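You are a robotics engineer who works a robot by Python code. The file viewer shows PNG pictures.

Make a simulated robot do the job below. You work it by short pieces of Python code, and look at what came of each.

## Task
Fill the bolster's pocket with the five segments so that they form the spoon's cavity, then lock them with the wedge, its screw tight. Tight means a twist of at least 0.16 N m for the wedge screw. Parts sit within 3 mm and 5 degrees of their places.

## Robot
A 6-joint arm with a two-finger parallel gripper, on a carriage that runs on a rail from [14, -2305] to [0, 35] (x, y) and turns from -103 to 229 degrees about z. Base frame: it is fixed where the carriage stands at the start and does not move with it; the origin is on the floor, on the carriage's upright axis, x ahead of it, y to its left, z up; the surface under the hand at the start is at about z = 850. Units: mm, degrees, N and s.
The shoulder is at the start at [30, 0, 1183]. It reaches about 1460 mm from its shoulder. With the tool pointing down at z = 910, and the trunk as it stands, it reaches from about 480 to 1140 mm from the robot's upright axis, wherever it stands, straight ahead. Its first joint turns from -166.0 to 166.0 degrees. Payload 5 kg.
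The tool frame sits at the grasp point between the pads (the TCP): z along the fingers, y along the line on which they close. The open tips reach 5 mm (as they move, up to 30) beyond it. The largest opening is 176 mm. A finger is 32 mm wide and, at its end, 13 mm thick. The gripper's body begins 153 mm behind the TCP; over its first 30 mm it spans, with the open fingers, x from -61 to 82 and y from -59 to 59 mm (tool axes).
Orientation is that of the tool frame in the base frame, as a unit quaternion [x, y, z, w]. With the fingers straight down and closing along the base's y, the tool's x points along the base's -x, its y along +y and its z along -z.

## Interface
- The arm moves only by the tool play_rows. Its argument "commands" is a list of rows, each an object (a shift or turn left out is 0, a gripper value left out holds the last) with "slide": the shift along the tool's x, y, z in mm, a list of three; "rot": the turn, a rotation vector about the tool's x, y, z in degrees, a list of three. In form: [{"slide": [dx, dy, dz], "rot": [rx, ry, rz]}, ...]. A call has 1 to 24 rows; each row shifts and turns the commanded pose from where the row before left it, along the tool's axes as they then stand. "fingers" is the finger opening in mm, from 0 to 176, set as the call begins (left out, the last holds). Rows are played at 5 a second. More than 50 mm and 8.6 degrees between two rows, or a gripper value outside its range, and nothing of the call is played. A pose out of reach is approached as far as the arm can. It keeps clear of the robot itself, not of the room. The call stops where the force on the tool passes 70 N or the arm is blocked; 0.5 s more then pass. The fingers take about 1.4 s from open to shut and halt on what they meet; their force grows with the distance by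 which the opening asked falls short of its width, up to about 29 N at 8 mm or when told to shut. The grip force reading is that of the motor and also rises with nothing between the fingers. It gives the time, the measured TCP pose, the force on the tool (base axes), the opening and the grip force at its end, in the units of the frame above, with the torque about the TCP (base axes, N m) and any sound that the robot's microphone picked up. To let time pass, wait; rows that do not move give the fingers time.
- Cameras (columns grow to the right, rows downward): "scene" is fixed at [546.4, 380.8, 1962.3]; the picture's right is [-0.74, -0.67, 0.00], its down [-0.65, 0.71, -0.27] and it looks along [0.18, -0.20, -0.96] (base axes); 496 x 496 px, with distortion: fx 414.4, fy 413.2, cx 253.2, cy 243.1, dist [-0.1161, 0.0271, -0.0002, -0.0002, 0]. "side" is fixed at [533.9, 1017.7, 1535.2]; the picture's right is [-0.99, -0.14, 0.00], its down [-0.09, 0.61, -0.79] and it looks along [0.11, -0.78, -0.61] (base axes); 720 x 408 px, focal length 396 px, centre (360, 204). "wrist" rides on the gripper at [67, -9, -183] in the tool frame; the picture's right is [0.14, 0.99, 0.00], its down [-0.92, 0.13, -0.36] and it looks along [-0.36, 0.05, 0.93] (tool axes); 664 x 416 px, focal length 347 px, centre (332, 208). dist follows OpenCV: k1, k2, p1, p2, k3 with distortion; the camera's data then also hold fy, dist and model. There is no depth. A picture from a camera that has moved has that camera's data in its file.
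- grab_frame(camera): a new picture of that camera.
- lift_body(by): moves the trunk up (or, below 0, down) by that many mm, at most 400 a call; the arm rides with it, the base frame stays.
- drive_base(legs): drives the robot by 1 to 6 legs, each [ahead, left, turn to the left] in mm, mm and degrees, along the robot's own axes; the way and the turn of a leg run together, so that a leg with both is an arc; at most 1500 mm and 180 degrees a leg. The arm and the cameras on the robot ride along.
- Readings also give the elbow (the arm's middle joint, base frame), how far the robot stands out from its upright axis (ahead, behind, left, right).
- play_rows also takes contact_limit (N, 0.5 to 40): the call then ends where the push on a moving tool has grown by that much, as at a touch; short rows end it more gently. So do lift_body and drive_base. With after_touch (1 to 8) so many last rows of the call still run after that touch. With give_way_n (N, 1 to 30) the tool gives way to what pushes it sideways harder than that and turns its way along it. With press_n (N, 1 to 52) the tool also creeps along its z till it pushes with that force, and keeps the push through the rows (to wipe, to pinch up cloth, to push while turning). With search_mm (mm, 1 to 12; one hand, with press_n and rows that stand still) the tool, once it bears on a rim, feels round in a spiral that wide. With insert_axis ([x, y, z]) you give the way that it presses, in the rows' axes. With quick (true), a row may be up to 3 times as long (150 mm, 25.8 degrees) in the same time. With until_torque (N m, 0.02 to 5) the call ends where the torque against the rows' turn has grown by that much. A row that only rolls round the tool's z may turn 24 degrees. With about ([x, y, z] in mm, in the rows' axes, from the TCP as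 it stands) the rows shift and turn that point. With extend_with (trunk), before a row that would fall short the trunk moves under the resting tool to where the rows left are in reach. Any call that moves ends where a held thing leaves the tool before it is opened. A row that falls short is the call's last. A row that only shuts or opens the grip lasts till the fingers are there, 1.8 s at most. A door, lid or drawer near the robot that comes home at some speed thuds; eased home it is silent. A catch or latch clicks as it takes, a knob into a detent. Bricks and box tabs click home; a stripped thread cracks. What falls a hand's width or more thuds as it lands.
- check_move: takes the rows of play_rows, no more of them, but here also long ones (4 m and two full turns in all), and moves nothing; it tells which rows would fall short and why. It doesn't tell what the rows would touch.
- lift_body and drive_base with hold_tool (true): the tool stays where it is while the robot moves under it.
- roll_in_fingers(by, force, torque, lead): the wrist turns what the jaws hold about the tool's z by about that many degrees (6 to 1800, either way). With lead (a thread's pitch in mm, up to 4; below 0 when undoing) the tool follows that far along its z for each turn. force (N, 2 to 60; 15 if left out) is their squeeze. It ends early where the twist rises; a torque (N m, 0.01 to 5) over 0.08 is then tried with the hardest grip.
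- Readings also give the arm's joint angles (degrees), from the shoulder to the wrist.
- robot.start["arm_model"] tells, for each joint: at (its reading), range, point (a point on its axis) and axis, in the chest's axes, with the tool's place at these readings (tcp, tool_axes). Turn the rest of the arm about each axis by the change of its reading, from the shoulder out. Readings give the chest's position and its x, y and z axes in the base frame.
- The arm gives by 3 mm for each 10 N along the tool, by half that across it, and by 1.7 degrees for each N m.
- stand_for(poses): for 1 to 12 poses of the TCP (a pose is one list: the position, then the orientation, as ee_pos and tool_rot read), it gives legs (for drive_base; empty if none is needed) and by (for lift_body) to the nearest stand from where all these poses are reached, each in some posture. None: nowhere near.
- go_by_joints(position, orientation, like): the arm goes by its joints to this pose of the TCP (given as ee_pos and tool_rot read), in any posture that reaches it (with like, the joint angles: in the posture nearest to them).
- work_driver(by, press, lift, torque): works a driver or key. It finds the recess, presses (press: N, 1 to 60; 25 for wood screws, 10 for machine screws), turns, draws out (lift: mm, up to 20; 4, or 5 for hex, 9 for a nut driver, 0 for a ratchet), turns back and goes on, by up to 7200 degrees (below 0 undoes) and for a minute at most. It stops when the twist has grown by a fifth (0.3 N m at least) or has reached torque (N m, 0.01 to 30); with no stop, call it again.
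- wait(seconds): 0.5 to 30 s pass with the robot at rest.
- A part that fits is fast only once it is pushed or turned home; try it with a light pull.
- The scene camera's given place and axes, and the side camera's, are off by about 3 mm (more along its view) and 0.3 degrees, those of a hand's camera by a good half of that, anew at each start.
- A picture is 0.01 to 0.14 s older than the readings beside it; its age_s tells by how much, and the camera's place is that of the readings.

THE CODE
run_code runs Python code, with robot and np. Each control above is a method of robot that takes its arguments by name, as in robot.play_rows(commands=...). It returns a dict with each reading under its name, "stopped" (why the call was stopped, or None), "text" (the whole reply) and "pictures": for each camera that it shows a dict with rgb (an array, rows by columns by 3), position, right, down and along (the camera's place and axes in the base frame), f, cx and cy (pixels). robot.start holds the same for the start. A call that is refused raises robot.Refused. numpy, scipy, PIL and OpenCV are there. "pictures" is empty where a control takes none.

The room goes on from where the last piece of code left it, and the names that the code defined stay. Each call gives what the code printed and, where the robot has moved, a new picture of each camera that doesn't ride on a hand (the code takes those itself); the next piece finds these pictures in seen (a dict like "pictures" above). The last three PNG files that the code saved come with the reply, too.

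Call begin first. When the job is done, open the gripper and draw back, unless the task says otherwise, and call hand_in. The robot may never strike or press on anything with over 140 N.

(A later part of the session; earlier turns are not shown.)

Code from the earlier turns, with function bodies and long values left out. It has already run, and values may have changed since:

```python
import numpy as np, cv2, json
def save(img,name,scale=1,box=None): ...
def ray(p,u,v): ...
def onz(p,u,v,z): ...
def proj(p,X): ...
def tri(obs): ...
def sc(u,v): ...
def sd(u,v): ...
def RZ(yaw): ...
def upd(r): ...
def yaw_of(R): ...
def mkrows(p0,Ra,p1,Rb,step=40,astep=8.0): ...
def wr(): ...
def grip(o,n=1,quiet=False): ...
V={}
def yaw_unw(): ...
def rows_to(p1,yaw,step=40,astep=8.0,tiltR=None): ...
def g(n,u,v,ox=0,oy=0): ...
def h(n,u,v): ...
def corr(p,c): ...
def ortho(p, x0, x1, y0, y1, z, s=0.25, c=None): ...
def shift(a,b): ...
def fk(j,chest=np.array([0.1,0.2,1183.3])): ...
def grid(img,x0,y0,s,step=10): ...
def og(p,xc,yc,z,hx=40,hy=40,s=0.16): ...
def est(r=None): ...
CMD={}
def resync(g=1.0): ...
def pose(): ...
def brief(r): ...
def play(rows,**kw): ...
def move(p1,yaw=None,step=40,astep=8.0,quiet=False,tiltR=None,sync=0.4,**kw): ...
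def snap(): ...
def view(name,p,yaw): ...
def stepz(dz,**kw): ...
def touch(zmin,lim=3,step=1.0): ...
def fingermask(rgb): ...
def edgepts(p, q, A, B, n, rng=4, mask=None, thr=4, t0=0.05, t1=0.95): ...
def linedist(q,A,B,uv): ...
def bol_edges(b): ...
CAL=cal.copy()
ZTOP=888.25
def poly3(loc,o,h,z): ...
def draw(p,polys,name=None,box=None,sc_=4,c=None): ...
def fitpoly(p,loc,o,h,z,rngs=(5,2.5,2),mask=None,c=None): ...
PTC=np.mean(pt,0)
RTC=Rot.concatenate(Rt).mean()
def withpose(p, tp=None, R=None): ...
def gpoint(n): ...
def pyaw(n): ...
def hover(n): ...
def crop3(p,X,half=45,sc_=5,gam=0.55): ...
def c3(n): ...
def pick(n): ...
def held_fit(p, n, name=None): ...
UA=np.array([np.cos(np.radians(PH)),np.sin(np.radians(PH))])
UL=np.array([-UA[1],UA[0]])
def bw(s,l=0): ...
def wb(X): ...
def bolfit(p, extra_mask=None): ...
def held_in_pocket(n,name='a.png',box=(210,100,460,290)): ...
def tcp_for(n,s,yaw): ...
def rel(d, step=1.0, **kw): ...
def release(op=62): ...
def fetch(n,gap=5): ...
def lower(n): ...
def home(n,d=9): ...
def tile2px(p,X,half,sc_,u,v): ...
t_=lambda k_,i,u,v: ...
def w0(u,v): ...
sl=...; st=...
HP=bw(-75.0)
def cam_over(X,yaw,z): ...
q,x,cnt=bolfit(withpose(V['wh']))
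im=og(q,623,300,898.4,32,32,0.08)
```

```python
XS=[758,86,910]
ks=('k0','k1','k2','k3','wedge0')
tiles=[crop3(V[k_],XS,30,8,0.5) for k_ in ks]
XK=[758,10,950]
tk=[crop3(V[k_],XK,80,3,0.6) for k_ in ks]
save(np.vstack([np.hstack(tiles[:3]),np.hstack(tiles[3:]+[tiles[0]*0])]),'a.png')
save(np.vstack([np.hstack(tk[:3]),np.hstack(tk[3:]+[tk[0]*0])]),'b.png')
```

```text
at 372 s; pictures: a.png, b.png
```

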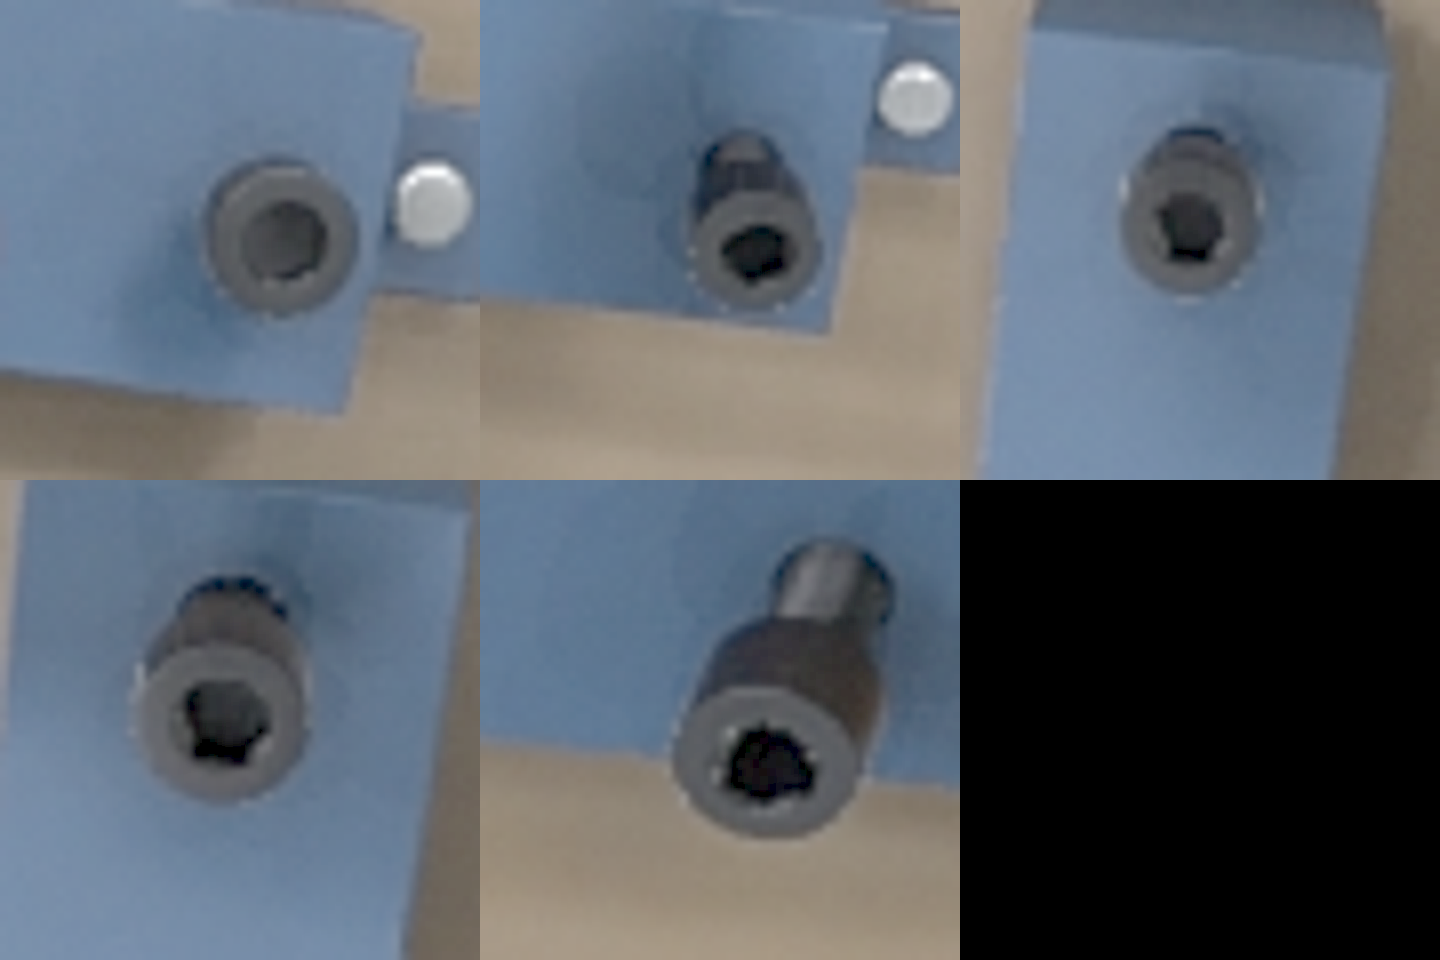

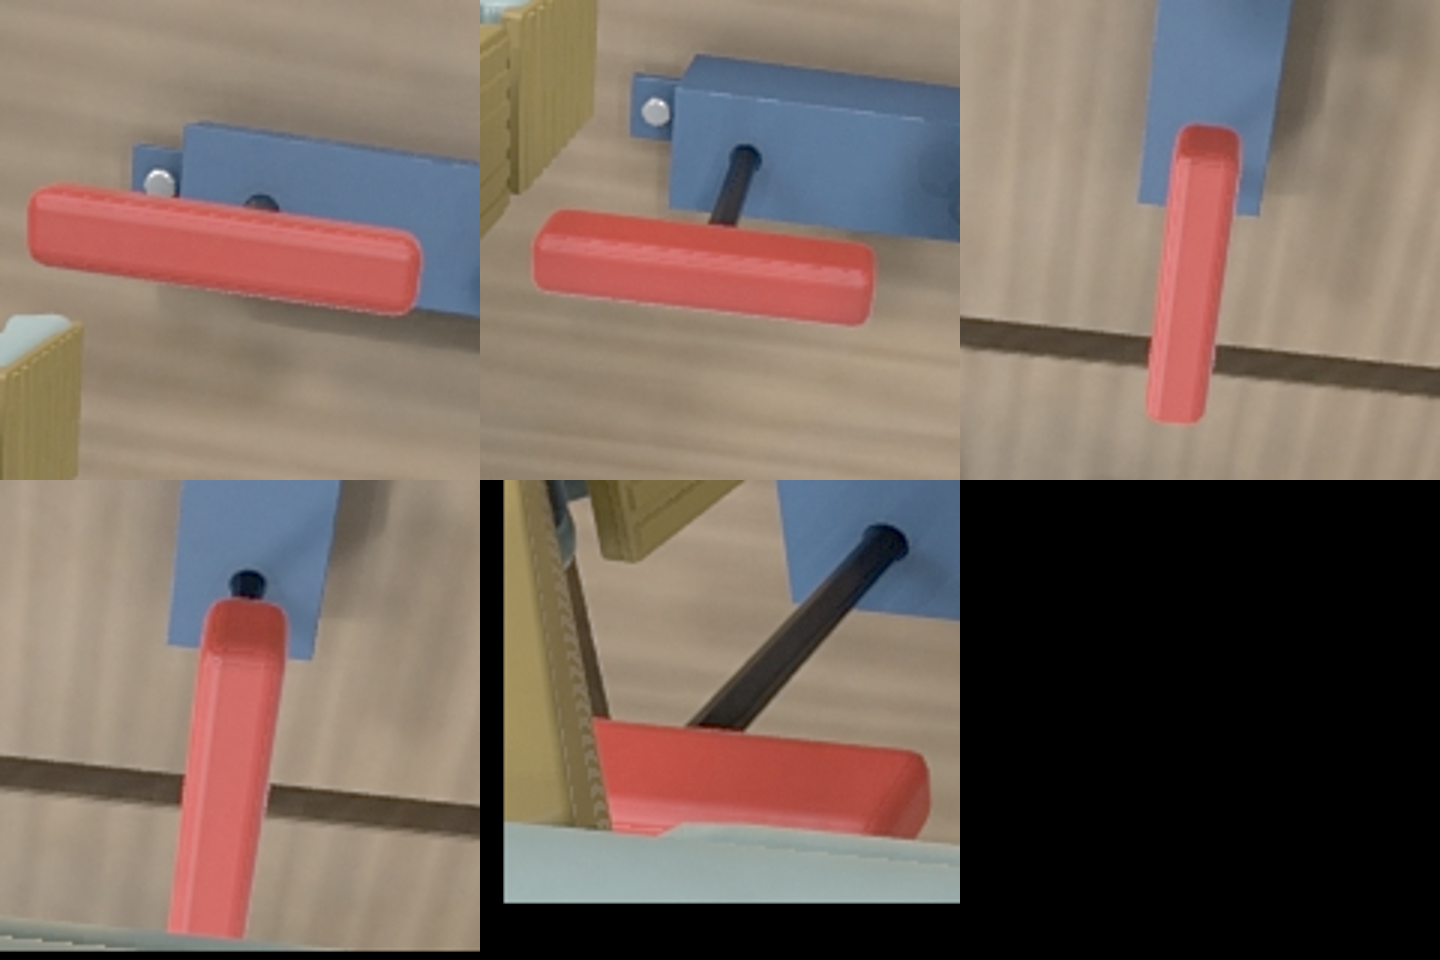

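```python
def tp_(k_,X,half,sc_,u,v):
    p=V[k_]; uv=proj(corr(p,CAL),X)[0]; q=withpose(p) if 'r' in p else p
    return (corr(q,CAL),int(uv[0])-half+(u%480+0.5)/sc_-0.5,int(uv[1])-half+(v%480+0.5)/sc_-0.5)
s_=lambda k_,u,v: tp_(k_,XS,30,8,u,v)
k__=lambda k_,u,v: tp_(k_,XK,80,3,u,v)
HEAD,e=tri([s_('k0',285,242),s_('k1',756,251),s_('k2',1190,230),s_('k3',221,723),s_('wedge0',767,762)]); print('head top',HEAD,e)
print('head dia',np.linalg.norm(onz(*s_('k3',137,715),HEAD[2])-onz(*s_('k3',305,732),HEAD[2])),np.linalg.norm(onz(*s_('wedge0',672,755),HEAD[2])-onz(*s_('wedge0',862,768),HEAD[2])))
print('holder corner +x+y',*tri([s_('k0',343,414),s_('k1',829,335),s_('k2',1389,73),s_('k3',468,513)]))
SH,e=tri([s_('k1',742,163),s_('k3',234,615),s_('wedge0',833,587)]); print('screw hole',SH,e)
KH,e=tri([k__('k0',261,211),k__('k1',745,158),k__('k3',248,585),k__('wedge0',886,543)]); print('key hole',KH,e)
print('handle end +y',*tri([k__('k0',418,277),k__('k1',868,297),k__('k2',1207,160),k__('k3',244,652)]))
print('handle end -y',*tri([k__('k0',30,229),k__('k1',535,268),k__('k2',1175,421)]))
```

```text
head top [754.69  89.71 916.56] [0.08, 1.17, 0.52, 0.72, 1.46]
head dia 15.322422968716099 16.067198364792585
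holder corner +x+y [776.15 104.48 891.92] [0.42, 0.32, 0.74, 0.68]
screw hole [755.05  89.79 891.34] [1.7, 0.32, 1.43]
key hole [755.38   9.47 892.85] [0.54, 1.23, 0.5, 1.65]
handle end +y [754.43  52.87 976.89] [1.1, 1.07, 0.5, 0.97]
handle end -y [756.12 -34.14 977.07] [0.63, 0.36, 0.97]
at 372 s; pictures: none, as the robot has not moved
```

```python
grip(40)
move([754.8,89.7,965],-90)
move([754.8,89.7,948],-90,step=6)
p=withpose(snap()); V['sh']=p
def circ(c,r,z,n=48):
    t=np.linspace(0,2*np.pi,n,endpoint=False); return np.stack([c[0]+r*np.cos(t),c[1]+r*np.sin(t),np.full(n,z)],1)
def drawg(p,polys,name,box,sc_,gam=0.55):
    q=dict(p); q['rgb']=(255*(p['rgb']/255.)**gam).astype(np.uint8); return draw(q,polys,name,box,sc_)
drawg(p,[circ([754.8,89.7],8,916.5),circ([754.8,89.7],5,892)],'a.png',(270,130,400,240),8);
```

```text
t 372.6 est [760.43 125.05 964.88] rd [760.1, 124.6, 965.1] yaw -89.94 tilt [-0.08 -0.13] F [-0.04, 0.14, -0.04] M [0.02, -0.03, -0.01] open 40.5 gf 0.0 stop: None 
t 373.8 est [754.08  90.35 966.27] rd [753.4, 89.8, 966.7] yaw -89.94 tilt [-0.09 -0.12] F [-0.12, 0.25, 0.25] M [0.0, -0.01, 0.01] open 40.5 gf 0.0 stop: None 
t 375.2 est [755.26  90.09 947.83] rd [753.9, 90.3, 947.4] yaw -89.94 tilt [ 0.01 -0.11] F [0.01, 0.27, 0.22] M [0.04, 0.01, -0.03] open 40.5 gf 0.1 stop: None
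at 376 s; pictures: scene, side, a.png
```

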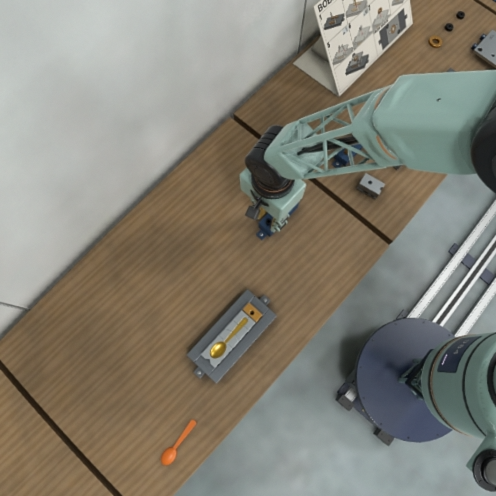

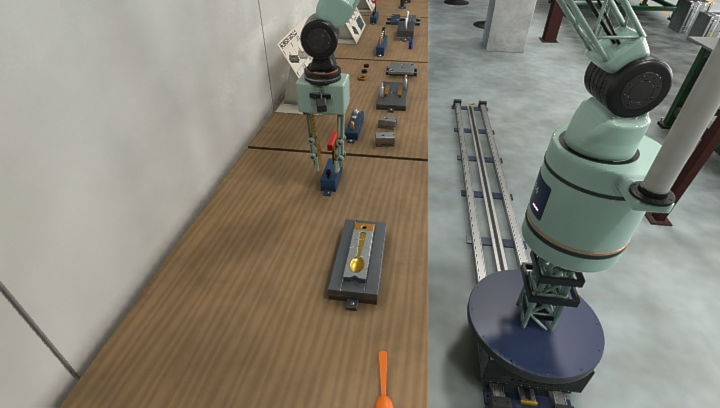

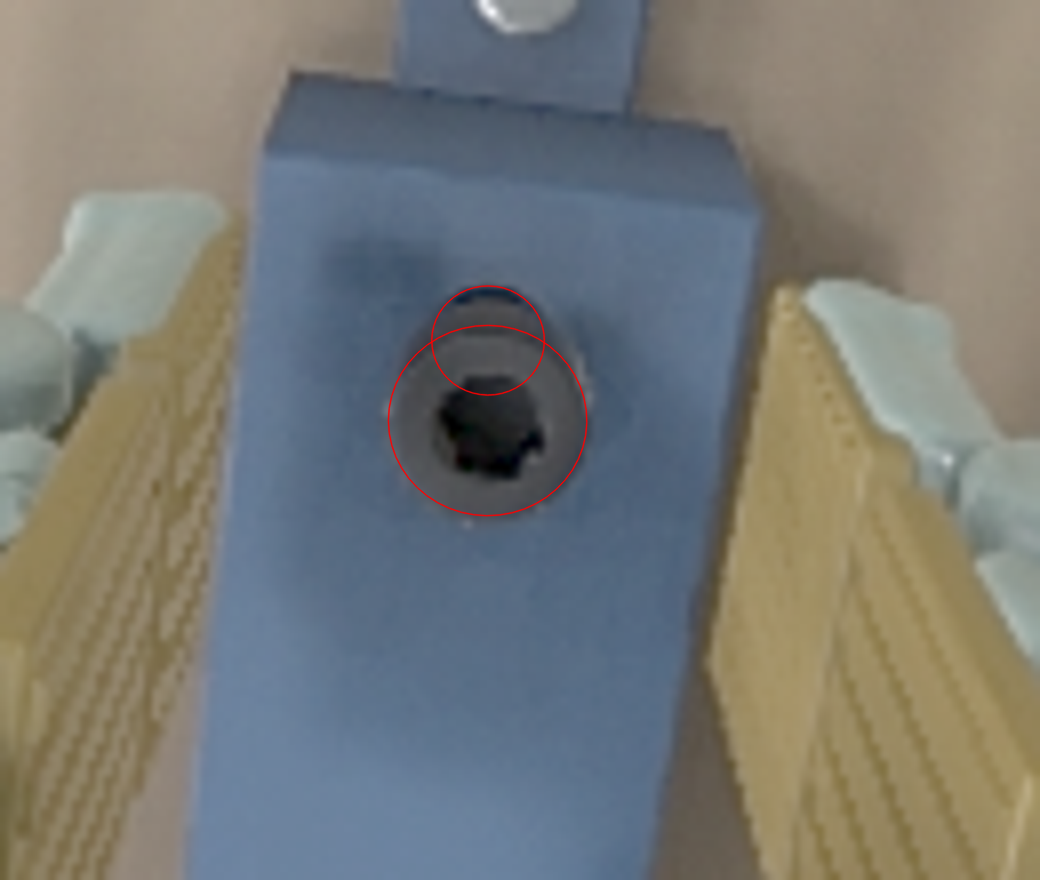

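```python
q=corr(withpose(V['t2'],np.zeros(3),RZ(0)),CAL)
for nm,(u,v) in dict(Lnear=(248,142),Rnear=(587,188),Rfar=(552,383)).items():
    print(nm,onz(q,230+(u+0.5)/4-0.5,120+(v+0.5)/4-0.5,ZTOP-914))
grip(30)
r=move([754.8,89.5,931.0],-90,step=3,contact_limit=5)
r=grip(0); r=upd(robot.wait(seconds=0.7)); brief(r)
p=withpose(snap()); V['sg']=p
drawg(p,[circ(p['tcp'][0],8,916.5)],'a.png',(270,130,400,240),8);
```

```text
Lnear [-15.11 -26.54 -25.75]
Rnear [-15.26  26.02 -25.75]
Rfar [ 17.58  26.43 -25.75]
t 376.3 est [755.26  90.09 947.83] rd [753.9, 90.3, 947.4] yaw -89.94 tilt [ 0.01 -0.11] F [0.07, 0.02, 0.06] M [0.01, 0.0, 0.0] open 30.5 gf 0.1 stop: None 
t 378.4 est [755.46  88.54 931.05] rd [755.5, 88.6, 931.1] yaw -89.93 tilt [-0.09 -0.11] F [-0.49, 0.23, -0.04] M [0.0, -0.02, -0.03] open 30.5 gf 0.0 stop: None 
t 379.2 est [755.57  88.82 930.92] rd [755.6, 88.7, 931.0] yaw -89.95 tilt [0.27 0.23] F [0.0, -0.04, 0.46] M [-0.03, 0.0, 0.0] open 16.4 gf 28.4 stop: None 
t 379.9 est [755.57  88.82 930.92] rd [755.6, 88.7, 931.0] yaw -89.95 tilt [0.27 0.23] F [-0.02, 0.04, 0.18] M [0.03, 0.0, 0.0] open 16.4 gf 28.4 stop: None
at 380 s; pictures: scene, side, a.png
```

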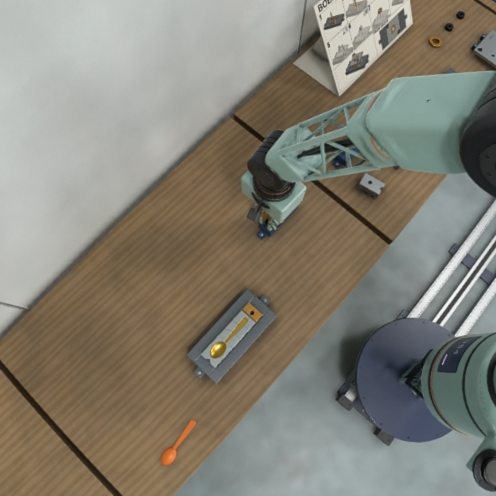

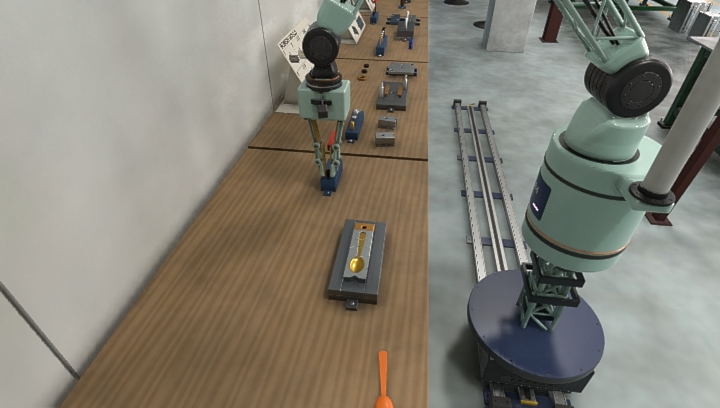

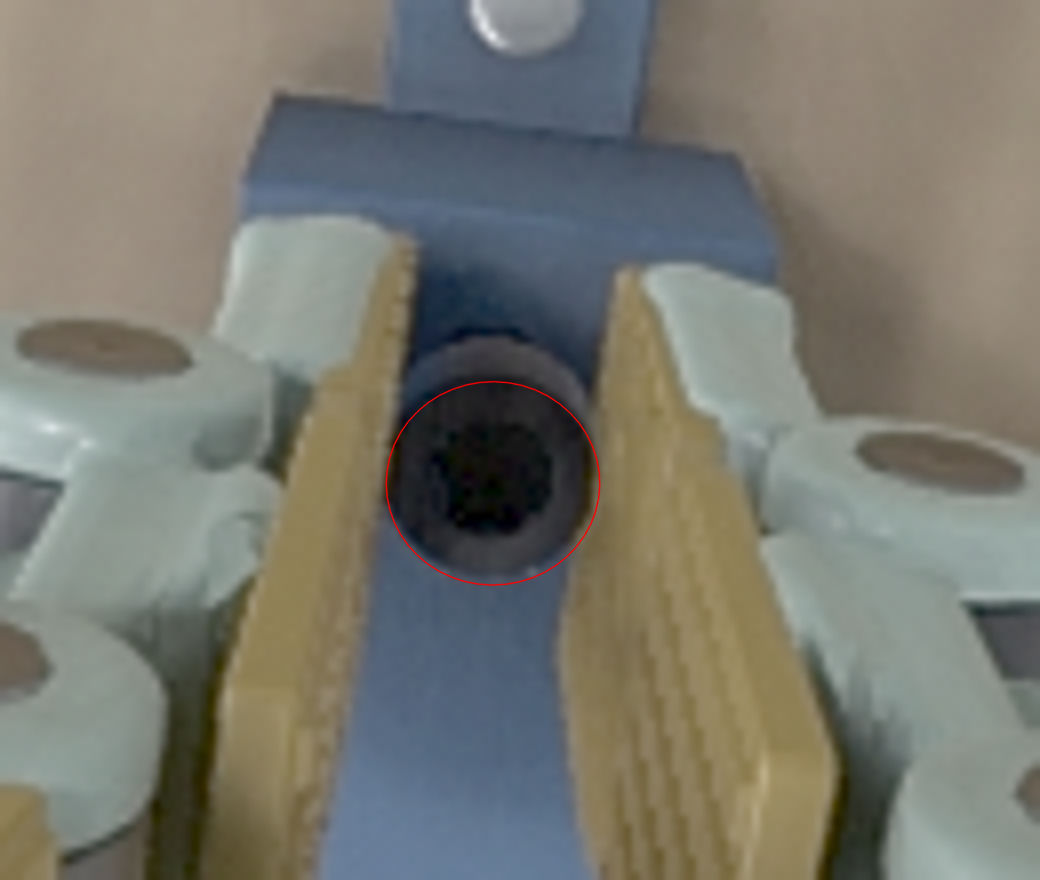

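```python
rel([0,0,20],step=2,contact_limit=8)
rel([0,0,30],step=5,contact_limit=8)
move([740,170,1000],-89.7,step=25)
move([*HP,1000],-89.7,step=25)
p=withpose(snap()); V['sl']=p
sd_=robot.grab_frame(camera='side')['pictures']['side']
tp=p['tcp'][0]
a=drawg(p,[circ(tp,8,tp[2]-14.4)],None,(270,130,400,240),8)
b_=crop3(sd_,tp-[0,0,40],40,11,0.6)
save(np.hstack([a,b_]),'a.png')
```

```text
t 383.4 est [755.13  88.78 950.34] rd [754.3, 88.5, 950.1] yaw -89.95 tilt [0.27 0.24] F [-0.24, -0.19, -0.02] M [-0.05, 0.02, 0.01] open 16.4 gf 28.2 stop: None 
t 385.5 est [754.82  88.8  980.63] rd [754.0, 88.8, 980.9] yaw -89.95 tilt [0.27 0.2 ] F [0.14, 0.47, -0.08] M [0.01, -0.01, 0.01] open 16.4 gf 28.6 stop: None 
t 387.2 est [ 740.19  169.25 1000.  ] rd [739.1, 168.5, 1000.6] yaw -89.97 tilt [0.07 0.14] F [0.23, 0.03, -0.11] M [0.02, 0.01, -0.01] open 16.4 gf 28.7 stop: None 
t 389.5 est [ 623.95  298.81 1000.78] rd [623.2, 299.0, 1000.7] yaw -89.51 tilt [0.18 0.09] F [-0.14, -0.27, -0.42] M [-0.02, 0.01, -0.02] open 16.4 gf 28.2 stop: None
at 390 s; pictures: scene, side, a.png
```

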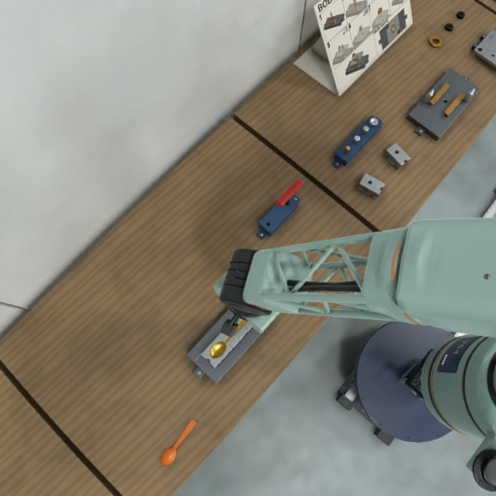

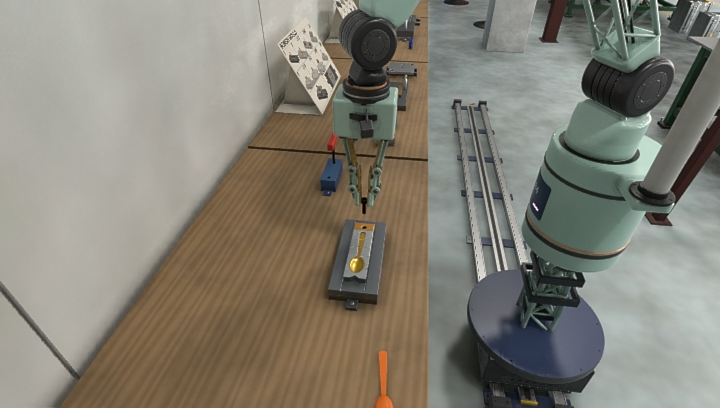

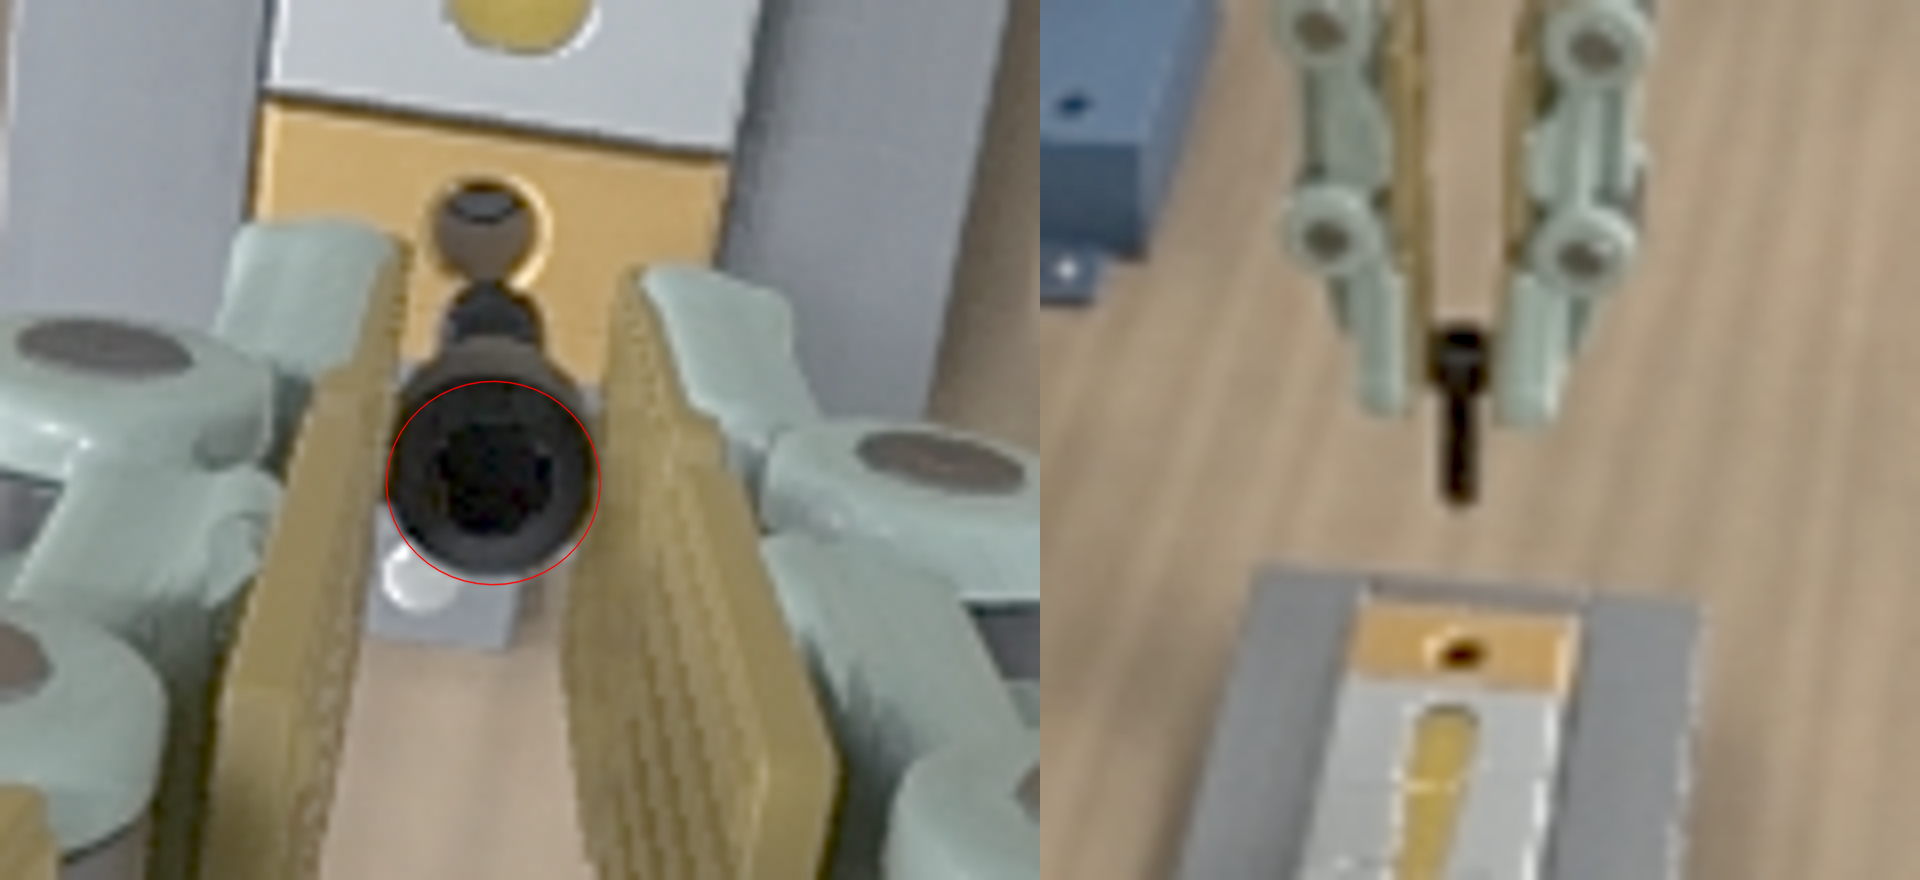

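```python
move([*HP,1000],90.3)
move([*HP,968],90.3,step=8)
p=withpose(snap()); q,x,cnt=bolfit(p); print(x,cnt); tp=q['tcp'][0]; print(tp)
WH=np.array([623.9,298.2])
polys=[circ(tp,8,tp[2]-14.4),circ(tp,5,tp[2]-24.4-34),circ(WH,6.5,898.4)]
a=drawg(q,polys,None,(290,140,380,215),12); b_=drawg(q,[],None,(290,140,380,215),12)
save(np.hstack([a,b_]),'a.png',0.85)
```

```text
t 395.5 est [ 623.75  297.96 1000.68] rd [623.3, 298.0, 1001.0] yaw 90.08 tilt [0.2  0.04] F [0.08, 0.45, 0.39] M [-0.02, 0.02, -0.01] open 16.4 gf 28.6 stop: None 
t 397.3 est [623.89 298.94 968.22] rd [623.7, 298.7, 968.8] yaw 90.08 tilt [0.2  0.05] F [-0.2, -0.23, -0.45] M [0.02, 0.01, 0.03] open 16.4 gf 28.7 stop: None 
[-0.85  0.69 -0.14 -0.02] [19, 10, 20, 20]
[623.09 299.63 968.08]
at 398 s; pictures: scene, side, a.png
```

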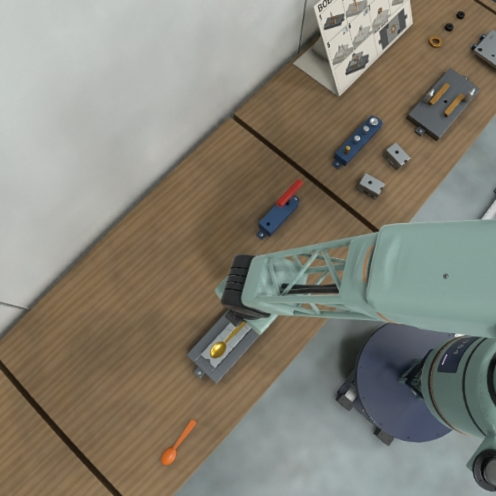

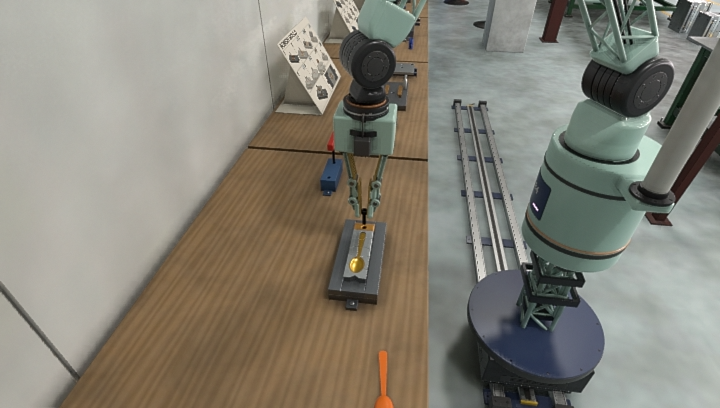

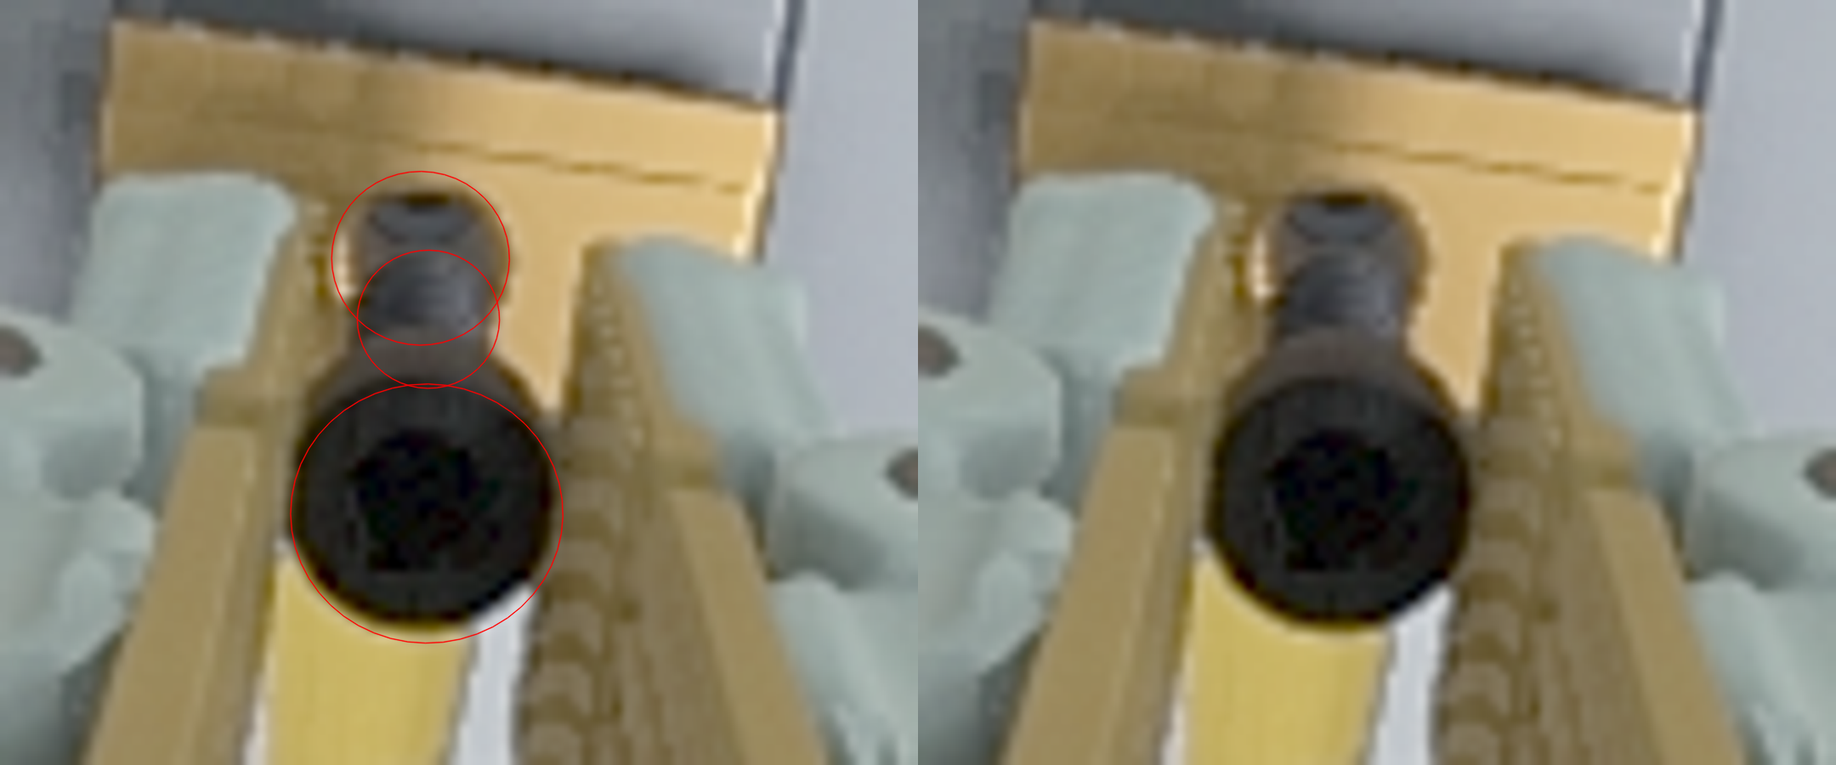

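```python
rel([0.5,-0.6,-8],step=1.5,contact_limit=3)
st=rel([0,0,-12],step=0.8,contact_limit=3)
p=withpose(snap()); q,x,cnt=bolfit(p); tp=q['tcp'][0]; print(tp)
a=drawg(q,[circ(tp,8,tp[2]-14.4),circ(WH,6.5,898.4)],None,(290,140,380,215),12)
if not st:
    st=rel([0,0,-24],step=1,contact_limit=3)
p=withpose(snap()); q,x,cnt=bolfit(p); tp=q['tcp'][0]; print(tp)
b_=drawg(q,[circ(tp,8,tp[2]-14.4),circ(WH,6.5,898.4)],None,(290,140,380,215),12)
save(np.hstack([a,b_]),'a.png',0.85)
```

```text
t 399.8 est [624.41 298.18 958.99] rd [623.6, 297.9, 958.9] yaw 90.08 tilt [0.2  0.05] F [0.23, 0.14, -0.43] M [0.0, 0.01, 0.02] open 16.4 gf 28.4 stop: None 
t 403.6 est [624.86 297.79 947.64] rd [624.3, 297.0, 947.5] yaw 90.08 tilt [0.2  0.05] F [-0.09, 0.11, -0.24] M [-0.02, 0.0, 0.0] open 16.4 gf 29.2 stop: None 
[623.93 298.87 948.52]
t 409.2 est [623.81 298.4  929.21] rd [623.2, 298.7, 929.7] yaw 89.99 tilt [0.1  0.01] F [-1.19, -0.29, -1.22] M [-0.08, 0.01, -0.02] open 16.4 gf 28.6 stop: None 
   STOP: stopped in row 20: the force on the tool changed by as much as was ask
[623.23 298.87 930.01]
at 410 s; pictures: scene, side, a.png
```

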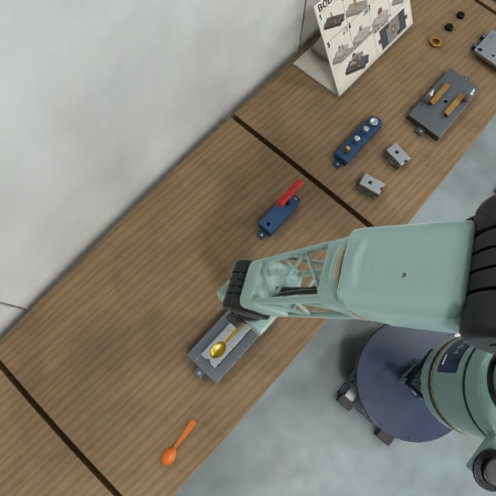

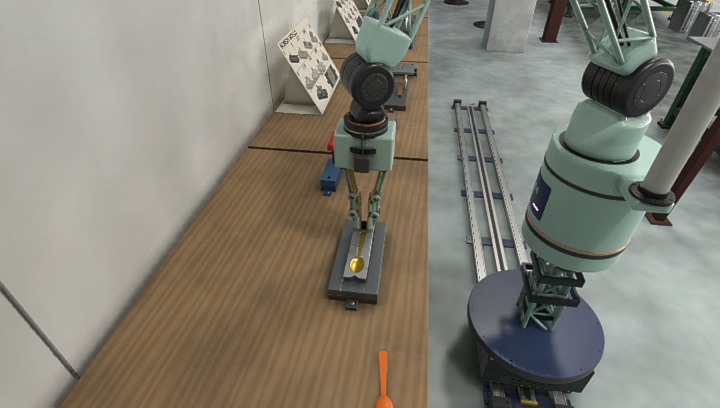

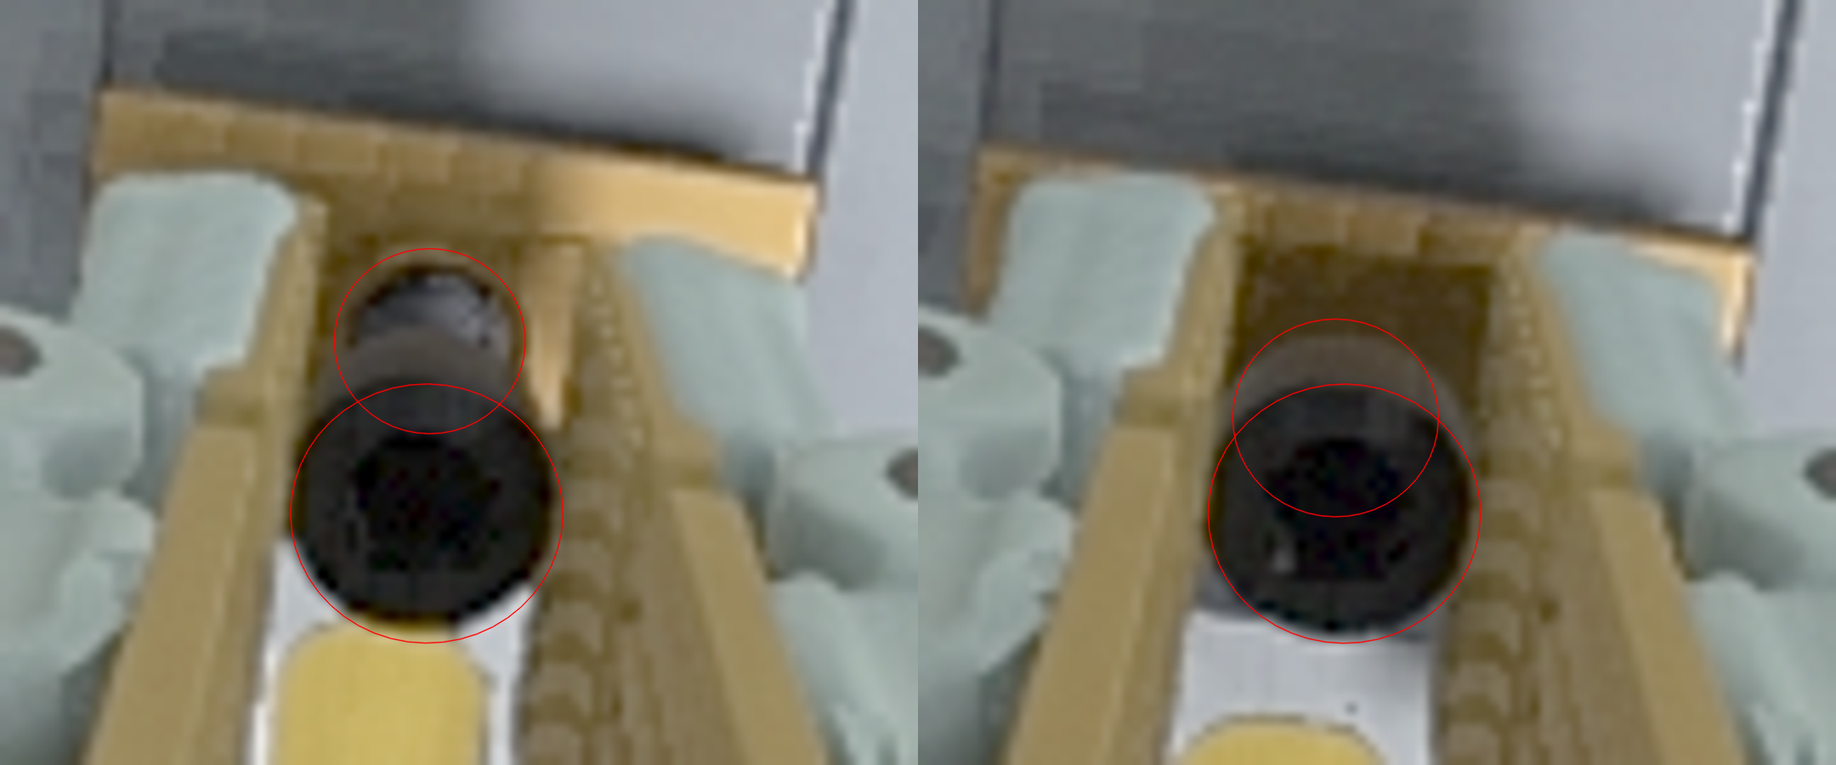

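```python
rel([-0.4,0,-1.0],step=0.5)
rel([0,0,-1.0],step=0.5)
print(CMD['p'])
p=withpose(snap()); q,x,cnt=bolfit(p); tp=q['tcp'][0]; print(tp)
b_=drawg(q,[circ(tp,8,tp[2]-14.4),circ(WH,6.5,898.4)],'a.png',(290,140,380,215),10)
```

```text
t 410.9 est [624.27 298.63 929.79] rd [623.2, 298.7, 929.7] yaw 89.99 tilt [0.28 0.1 ] F [0.02, 0.02, -0.13] M [-0.01, -0.01, 0.0] open 16.4 gf 28.7 stop: None 
t 412.0 est [623.97 298.48 929.21] rd [623.2, 298.7, 929.7] yaw 89.99 tilt [0.19 0.05] F [-0.4, -0.31, 5.6] M [-0.02, -0.01, -0.02] open 16.4 gf 28.8 stop: None 
[623.67 298.53 927.21]
[623.16 298.86 929.9 ]
at 413 s; pictures: scene, side, a.png
```

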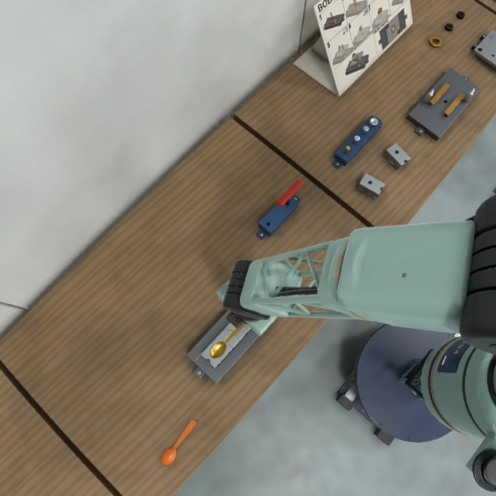

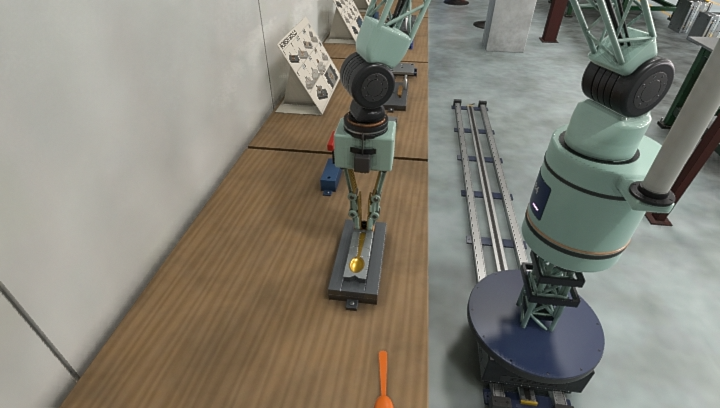

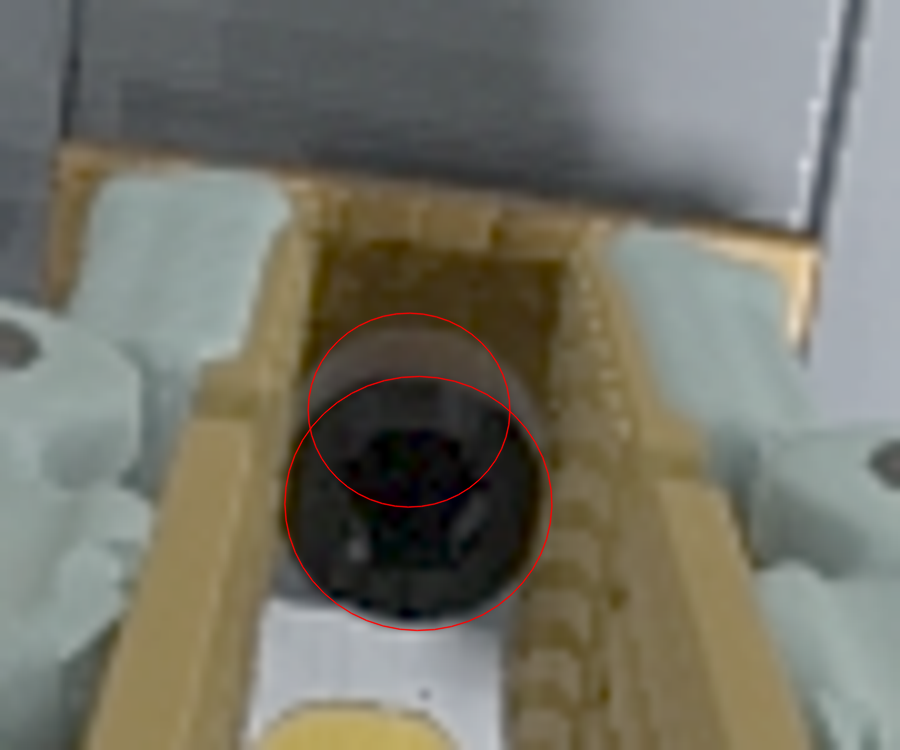

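```python
for i in range(4):
    r=play([{'slide':[0,0,0],'rot':[0,0,12.5]}]*4,until_torque=0.15)
    st=r['stopped']; r=upd(robot.wait(seconds=0.5)); brief(r)
    if st: print(st); break
```

```text
t 414.2 est [623.82 298.34 928.86] rd [623.5, 298.6, 929.4] yaw 40.49 tilt [0.19 0.05] F [-0.1, 0.05, 2.55] M [-0.01, 0.0, 0.02] open 16.4 gf 28.5 stop: None 
t 415.8 est [624.45 297.99 928.92] rd [623.8, 298.1, 929.1] yaw -9.95 tilt [0.07 0.3 ] F [1.16, -1.58, 2.75] M [-0.01, -0.04, -0.06] open 16.4 gf 28.9 stop: None 
t 417.5 est [624.23 298.1  928.76] rd [623.5, 297.9, 928.8] yaw -59.92 tilt [0.21 0.01] F [0.16, -0.91, 3.47] M [-0.02, 0.01, -0.05] open 16.4 gf 28.5 stop: None 
t 419.1 est [623.24 297.28 927.63] rd [622.6, 297.4, 927.7] yaw -109.70 tilt [-0.11 -0.01] F [0.31, 0.19, -0.32] M [0.02, -0.07, -0.07] open 16.1 gf 29.1 stop: None
at 419 s; pictures: scene, side
```

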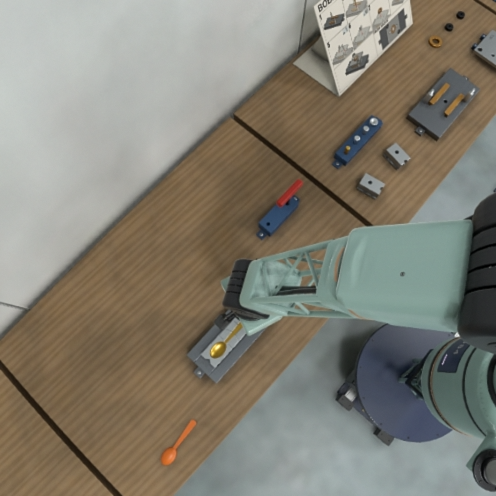

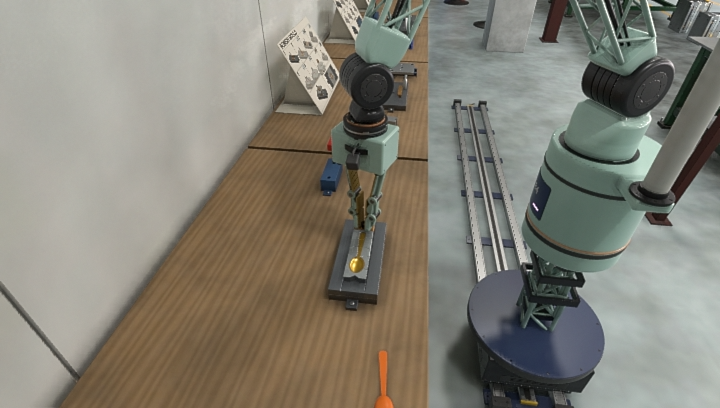

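```python
rel([0,0,1.0],step=0.5)
rel([0,0,1.0],step=0.5)
p=withpose(snap()); q,x,cnt=bolfit(p); tp=q['tcp'][0]; print(tp,CMD['p'])
b_=drawg(q,[circ(tp,8,tp[2]-14.4),circ(WH,6.5,898.4)],'a.png',(270,120,400,235),7)
```

```text
t 420.1 est [623.87 297.67 927.89] rd [622.7, 297.4, 927.8] yaw -109.69 tilt [-0.04  0.07] F [0.16, 0.3, -3.08] M [0.02, -0.02, -0.02] open 16.1 gf 28.3 stop: None 
t 421.3 est [623.92 297.72 927.89] rd [622.7, 297.4, 927.8] yaw -109.69 tilt [-0.04  0.07] F [-0.2, 0.04, -6.0] M [0.0, -0.01, -0.04] open 16.1 gf 28.9 stop: None 
[624.15 297.69 928.52] [623.67 298.53 929.21]
at 422 s; pictures: scene, side, a.png
```

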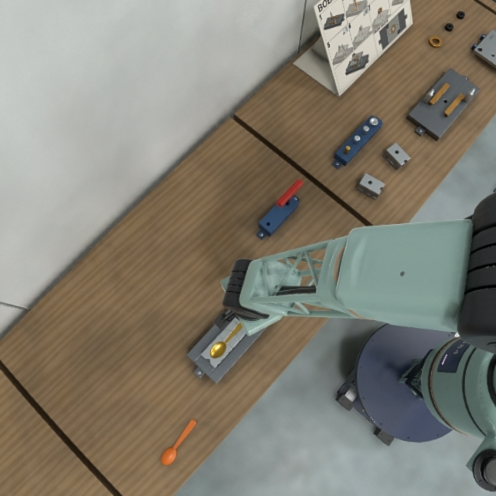

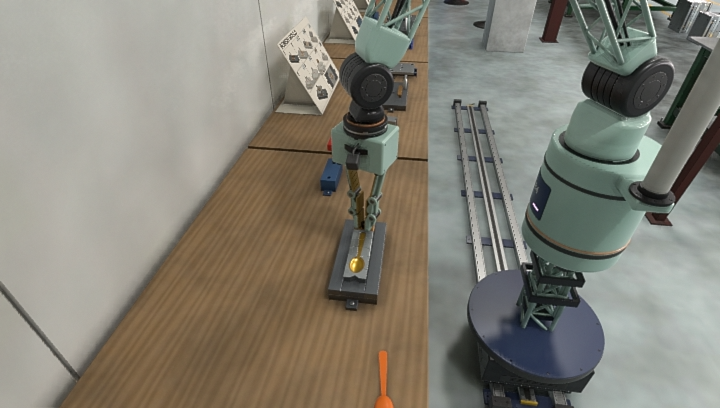

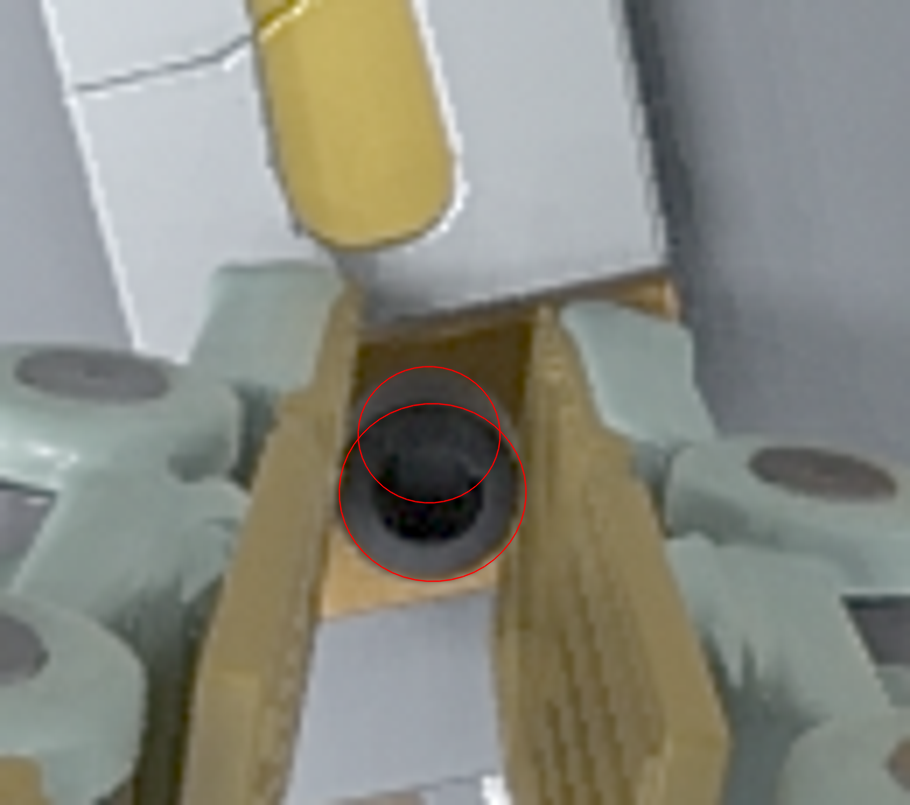

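```python
rel([0,0,-1.3],step=0.7)
grip(28)
p0,_=pose()
move([p0[0],p0[1],950],step=4,sync=0)
grip(100)
view('s1',cam_over(HP,-89.7,945),-89.7)
q,x,cnt=bolfit(withpose(V['s1'])); print(x,cnt)
im=og(q,623,300,913.3,32,32,0.08); save((255*(im/255.)**0.55),'a.png')
move([640,240,1040],-88.9)
grip(45)
move([755.3,9.4,1040],-88.9)
move([755.3,9.4,1015],-88.9,step=8)
p=withpose(snap()); V['kh']=p
KLOC=np.array([[44,8],[44,-8],[-44,-8],[-44,8]],float)
drawg(p,[poly3(KLOC,[755.3,9.4],91.1,975)],'b.png',(230,60,440,300),4,0.8);
```

```text
t 422.8 est [623.72 298.06 928.04] rd [622.7, 297.5, 927.7] yaw -109.61 tilt [-0.09 -0.05] F [-2.92, -2.09, -3.22] M [-0.04, 0.0, 0.01] open 16.1 gf 28.6 stop: None 
t 424.0 est [623.61 297.44 927.84] rd [622.7, 297.4, 927.7] yaw -109.70 tilt [-0.11 -0.01] F [-0.07, -0.28, 0.04] M [0.0, 0.04, -0.01] open 28.1 gf 0.2 stop: None 
t 425.7 est [624.91 298.65 949.5 ] rd [624.4, 298.0, 949.2] yaw -109.60 tilt [-0.02  0.04] F [-0.4, -0.5, -0.3] M [0.01, -0.02, 0.02] open 28.1 gf 0.1 stop: None 
t 426.8 est [624.83 298.91 951.33] rd [624.5, 298.7, 951.7] yaw -109.60 tilt [-0.02  0.04] F [0.05, -0.33, -0.1] M [0.02, -0.01, 0.0] open 99.5 gf 0.0 stop: None 
t 428.4 est [633.03 234.46 945.94] rd [632.6, 234.4, 946.1] yaw -89.58 tilt [-0.33  0.01] F [0.29, -0.1, 0.28] M [0.02, 0.03, 0.01] open 99.5 gf 0.0 stop: None 
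[ 0.59  0.36  0.01 -0.04] [14, 18, 20, 0]
t 430.4 est [ 641.    240.43 1040.39] rd [640.4, 240.8, 1040.4] yaw -88.67 tilt [0.05 0.14] F [0.12, 0.19, 0.22] M [-0.01, 0.0, 0.01] open 99.5 gf 0.0 stop: None 
t 431.3 est [ 641.    240.38 1040.39] rd [640.4, 240.7, 1040.4] yaw -88.67 tilt [0.05 0.14] F [0.11, -0.16, 0.12] M [0.0, -0.02, -0.05] open 45.4 gf 0.1 stop: None 
t 433.7 est [ 755.63    9.29 1039.11] rd [755.0, 10.1, 1038.6] yaw -88.56 tilt [0.09 0.13] F [0.23, 0.15, 0.3] M [0.04, 0.03, 0.0] open 45.4 gf 0.0 stop: None 
t 435.4 est [ 756.18    9.46 1015.07] rd [755.3, 9.2, 1014.8] yaw -88.56 tilt [0.09 0.12] F [-0.16, 0.15, -0.43] M [-0.01, -0.02, -0.02] open 45.4 gf 0.1 stop: None
at 436 s; pictures: scene, side, a.png, b.png
```

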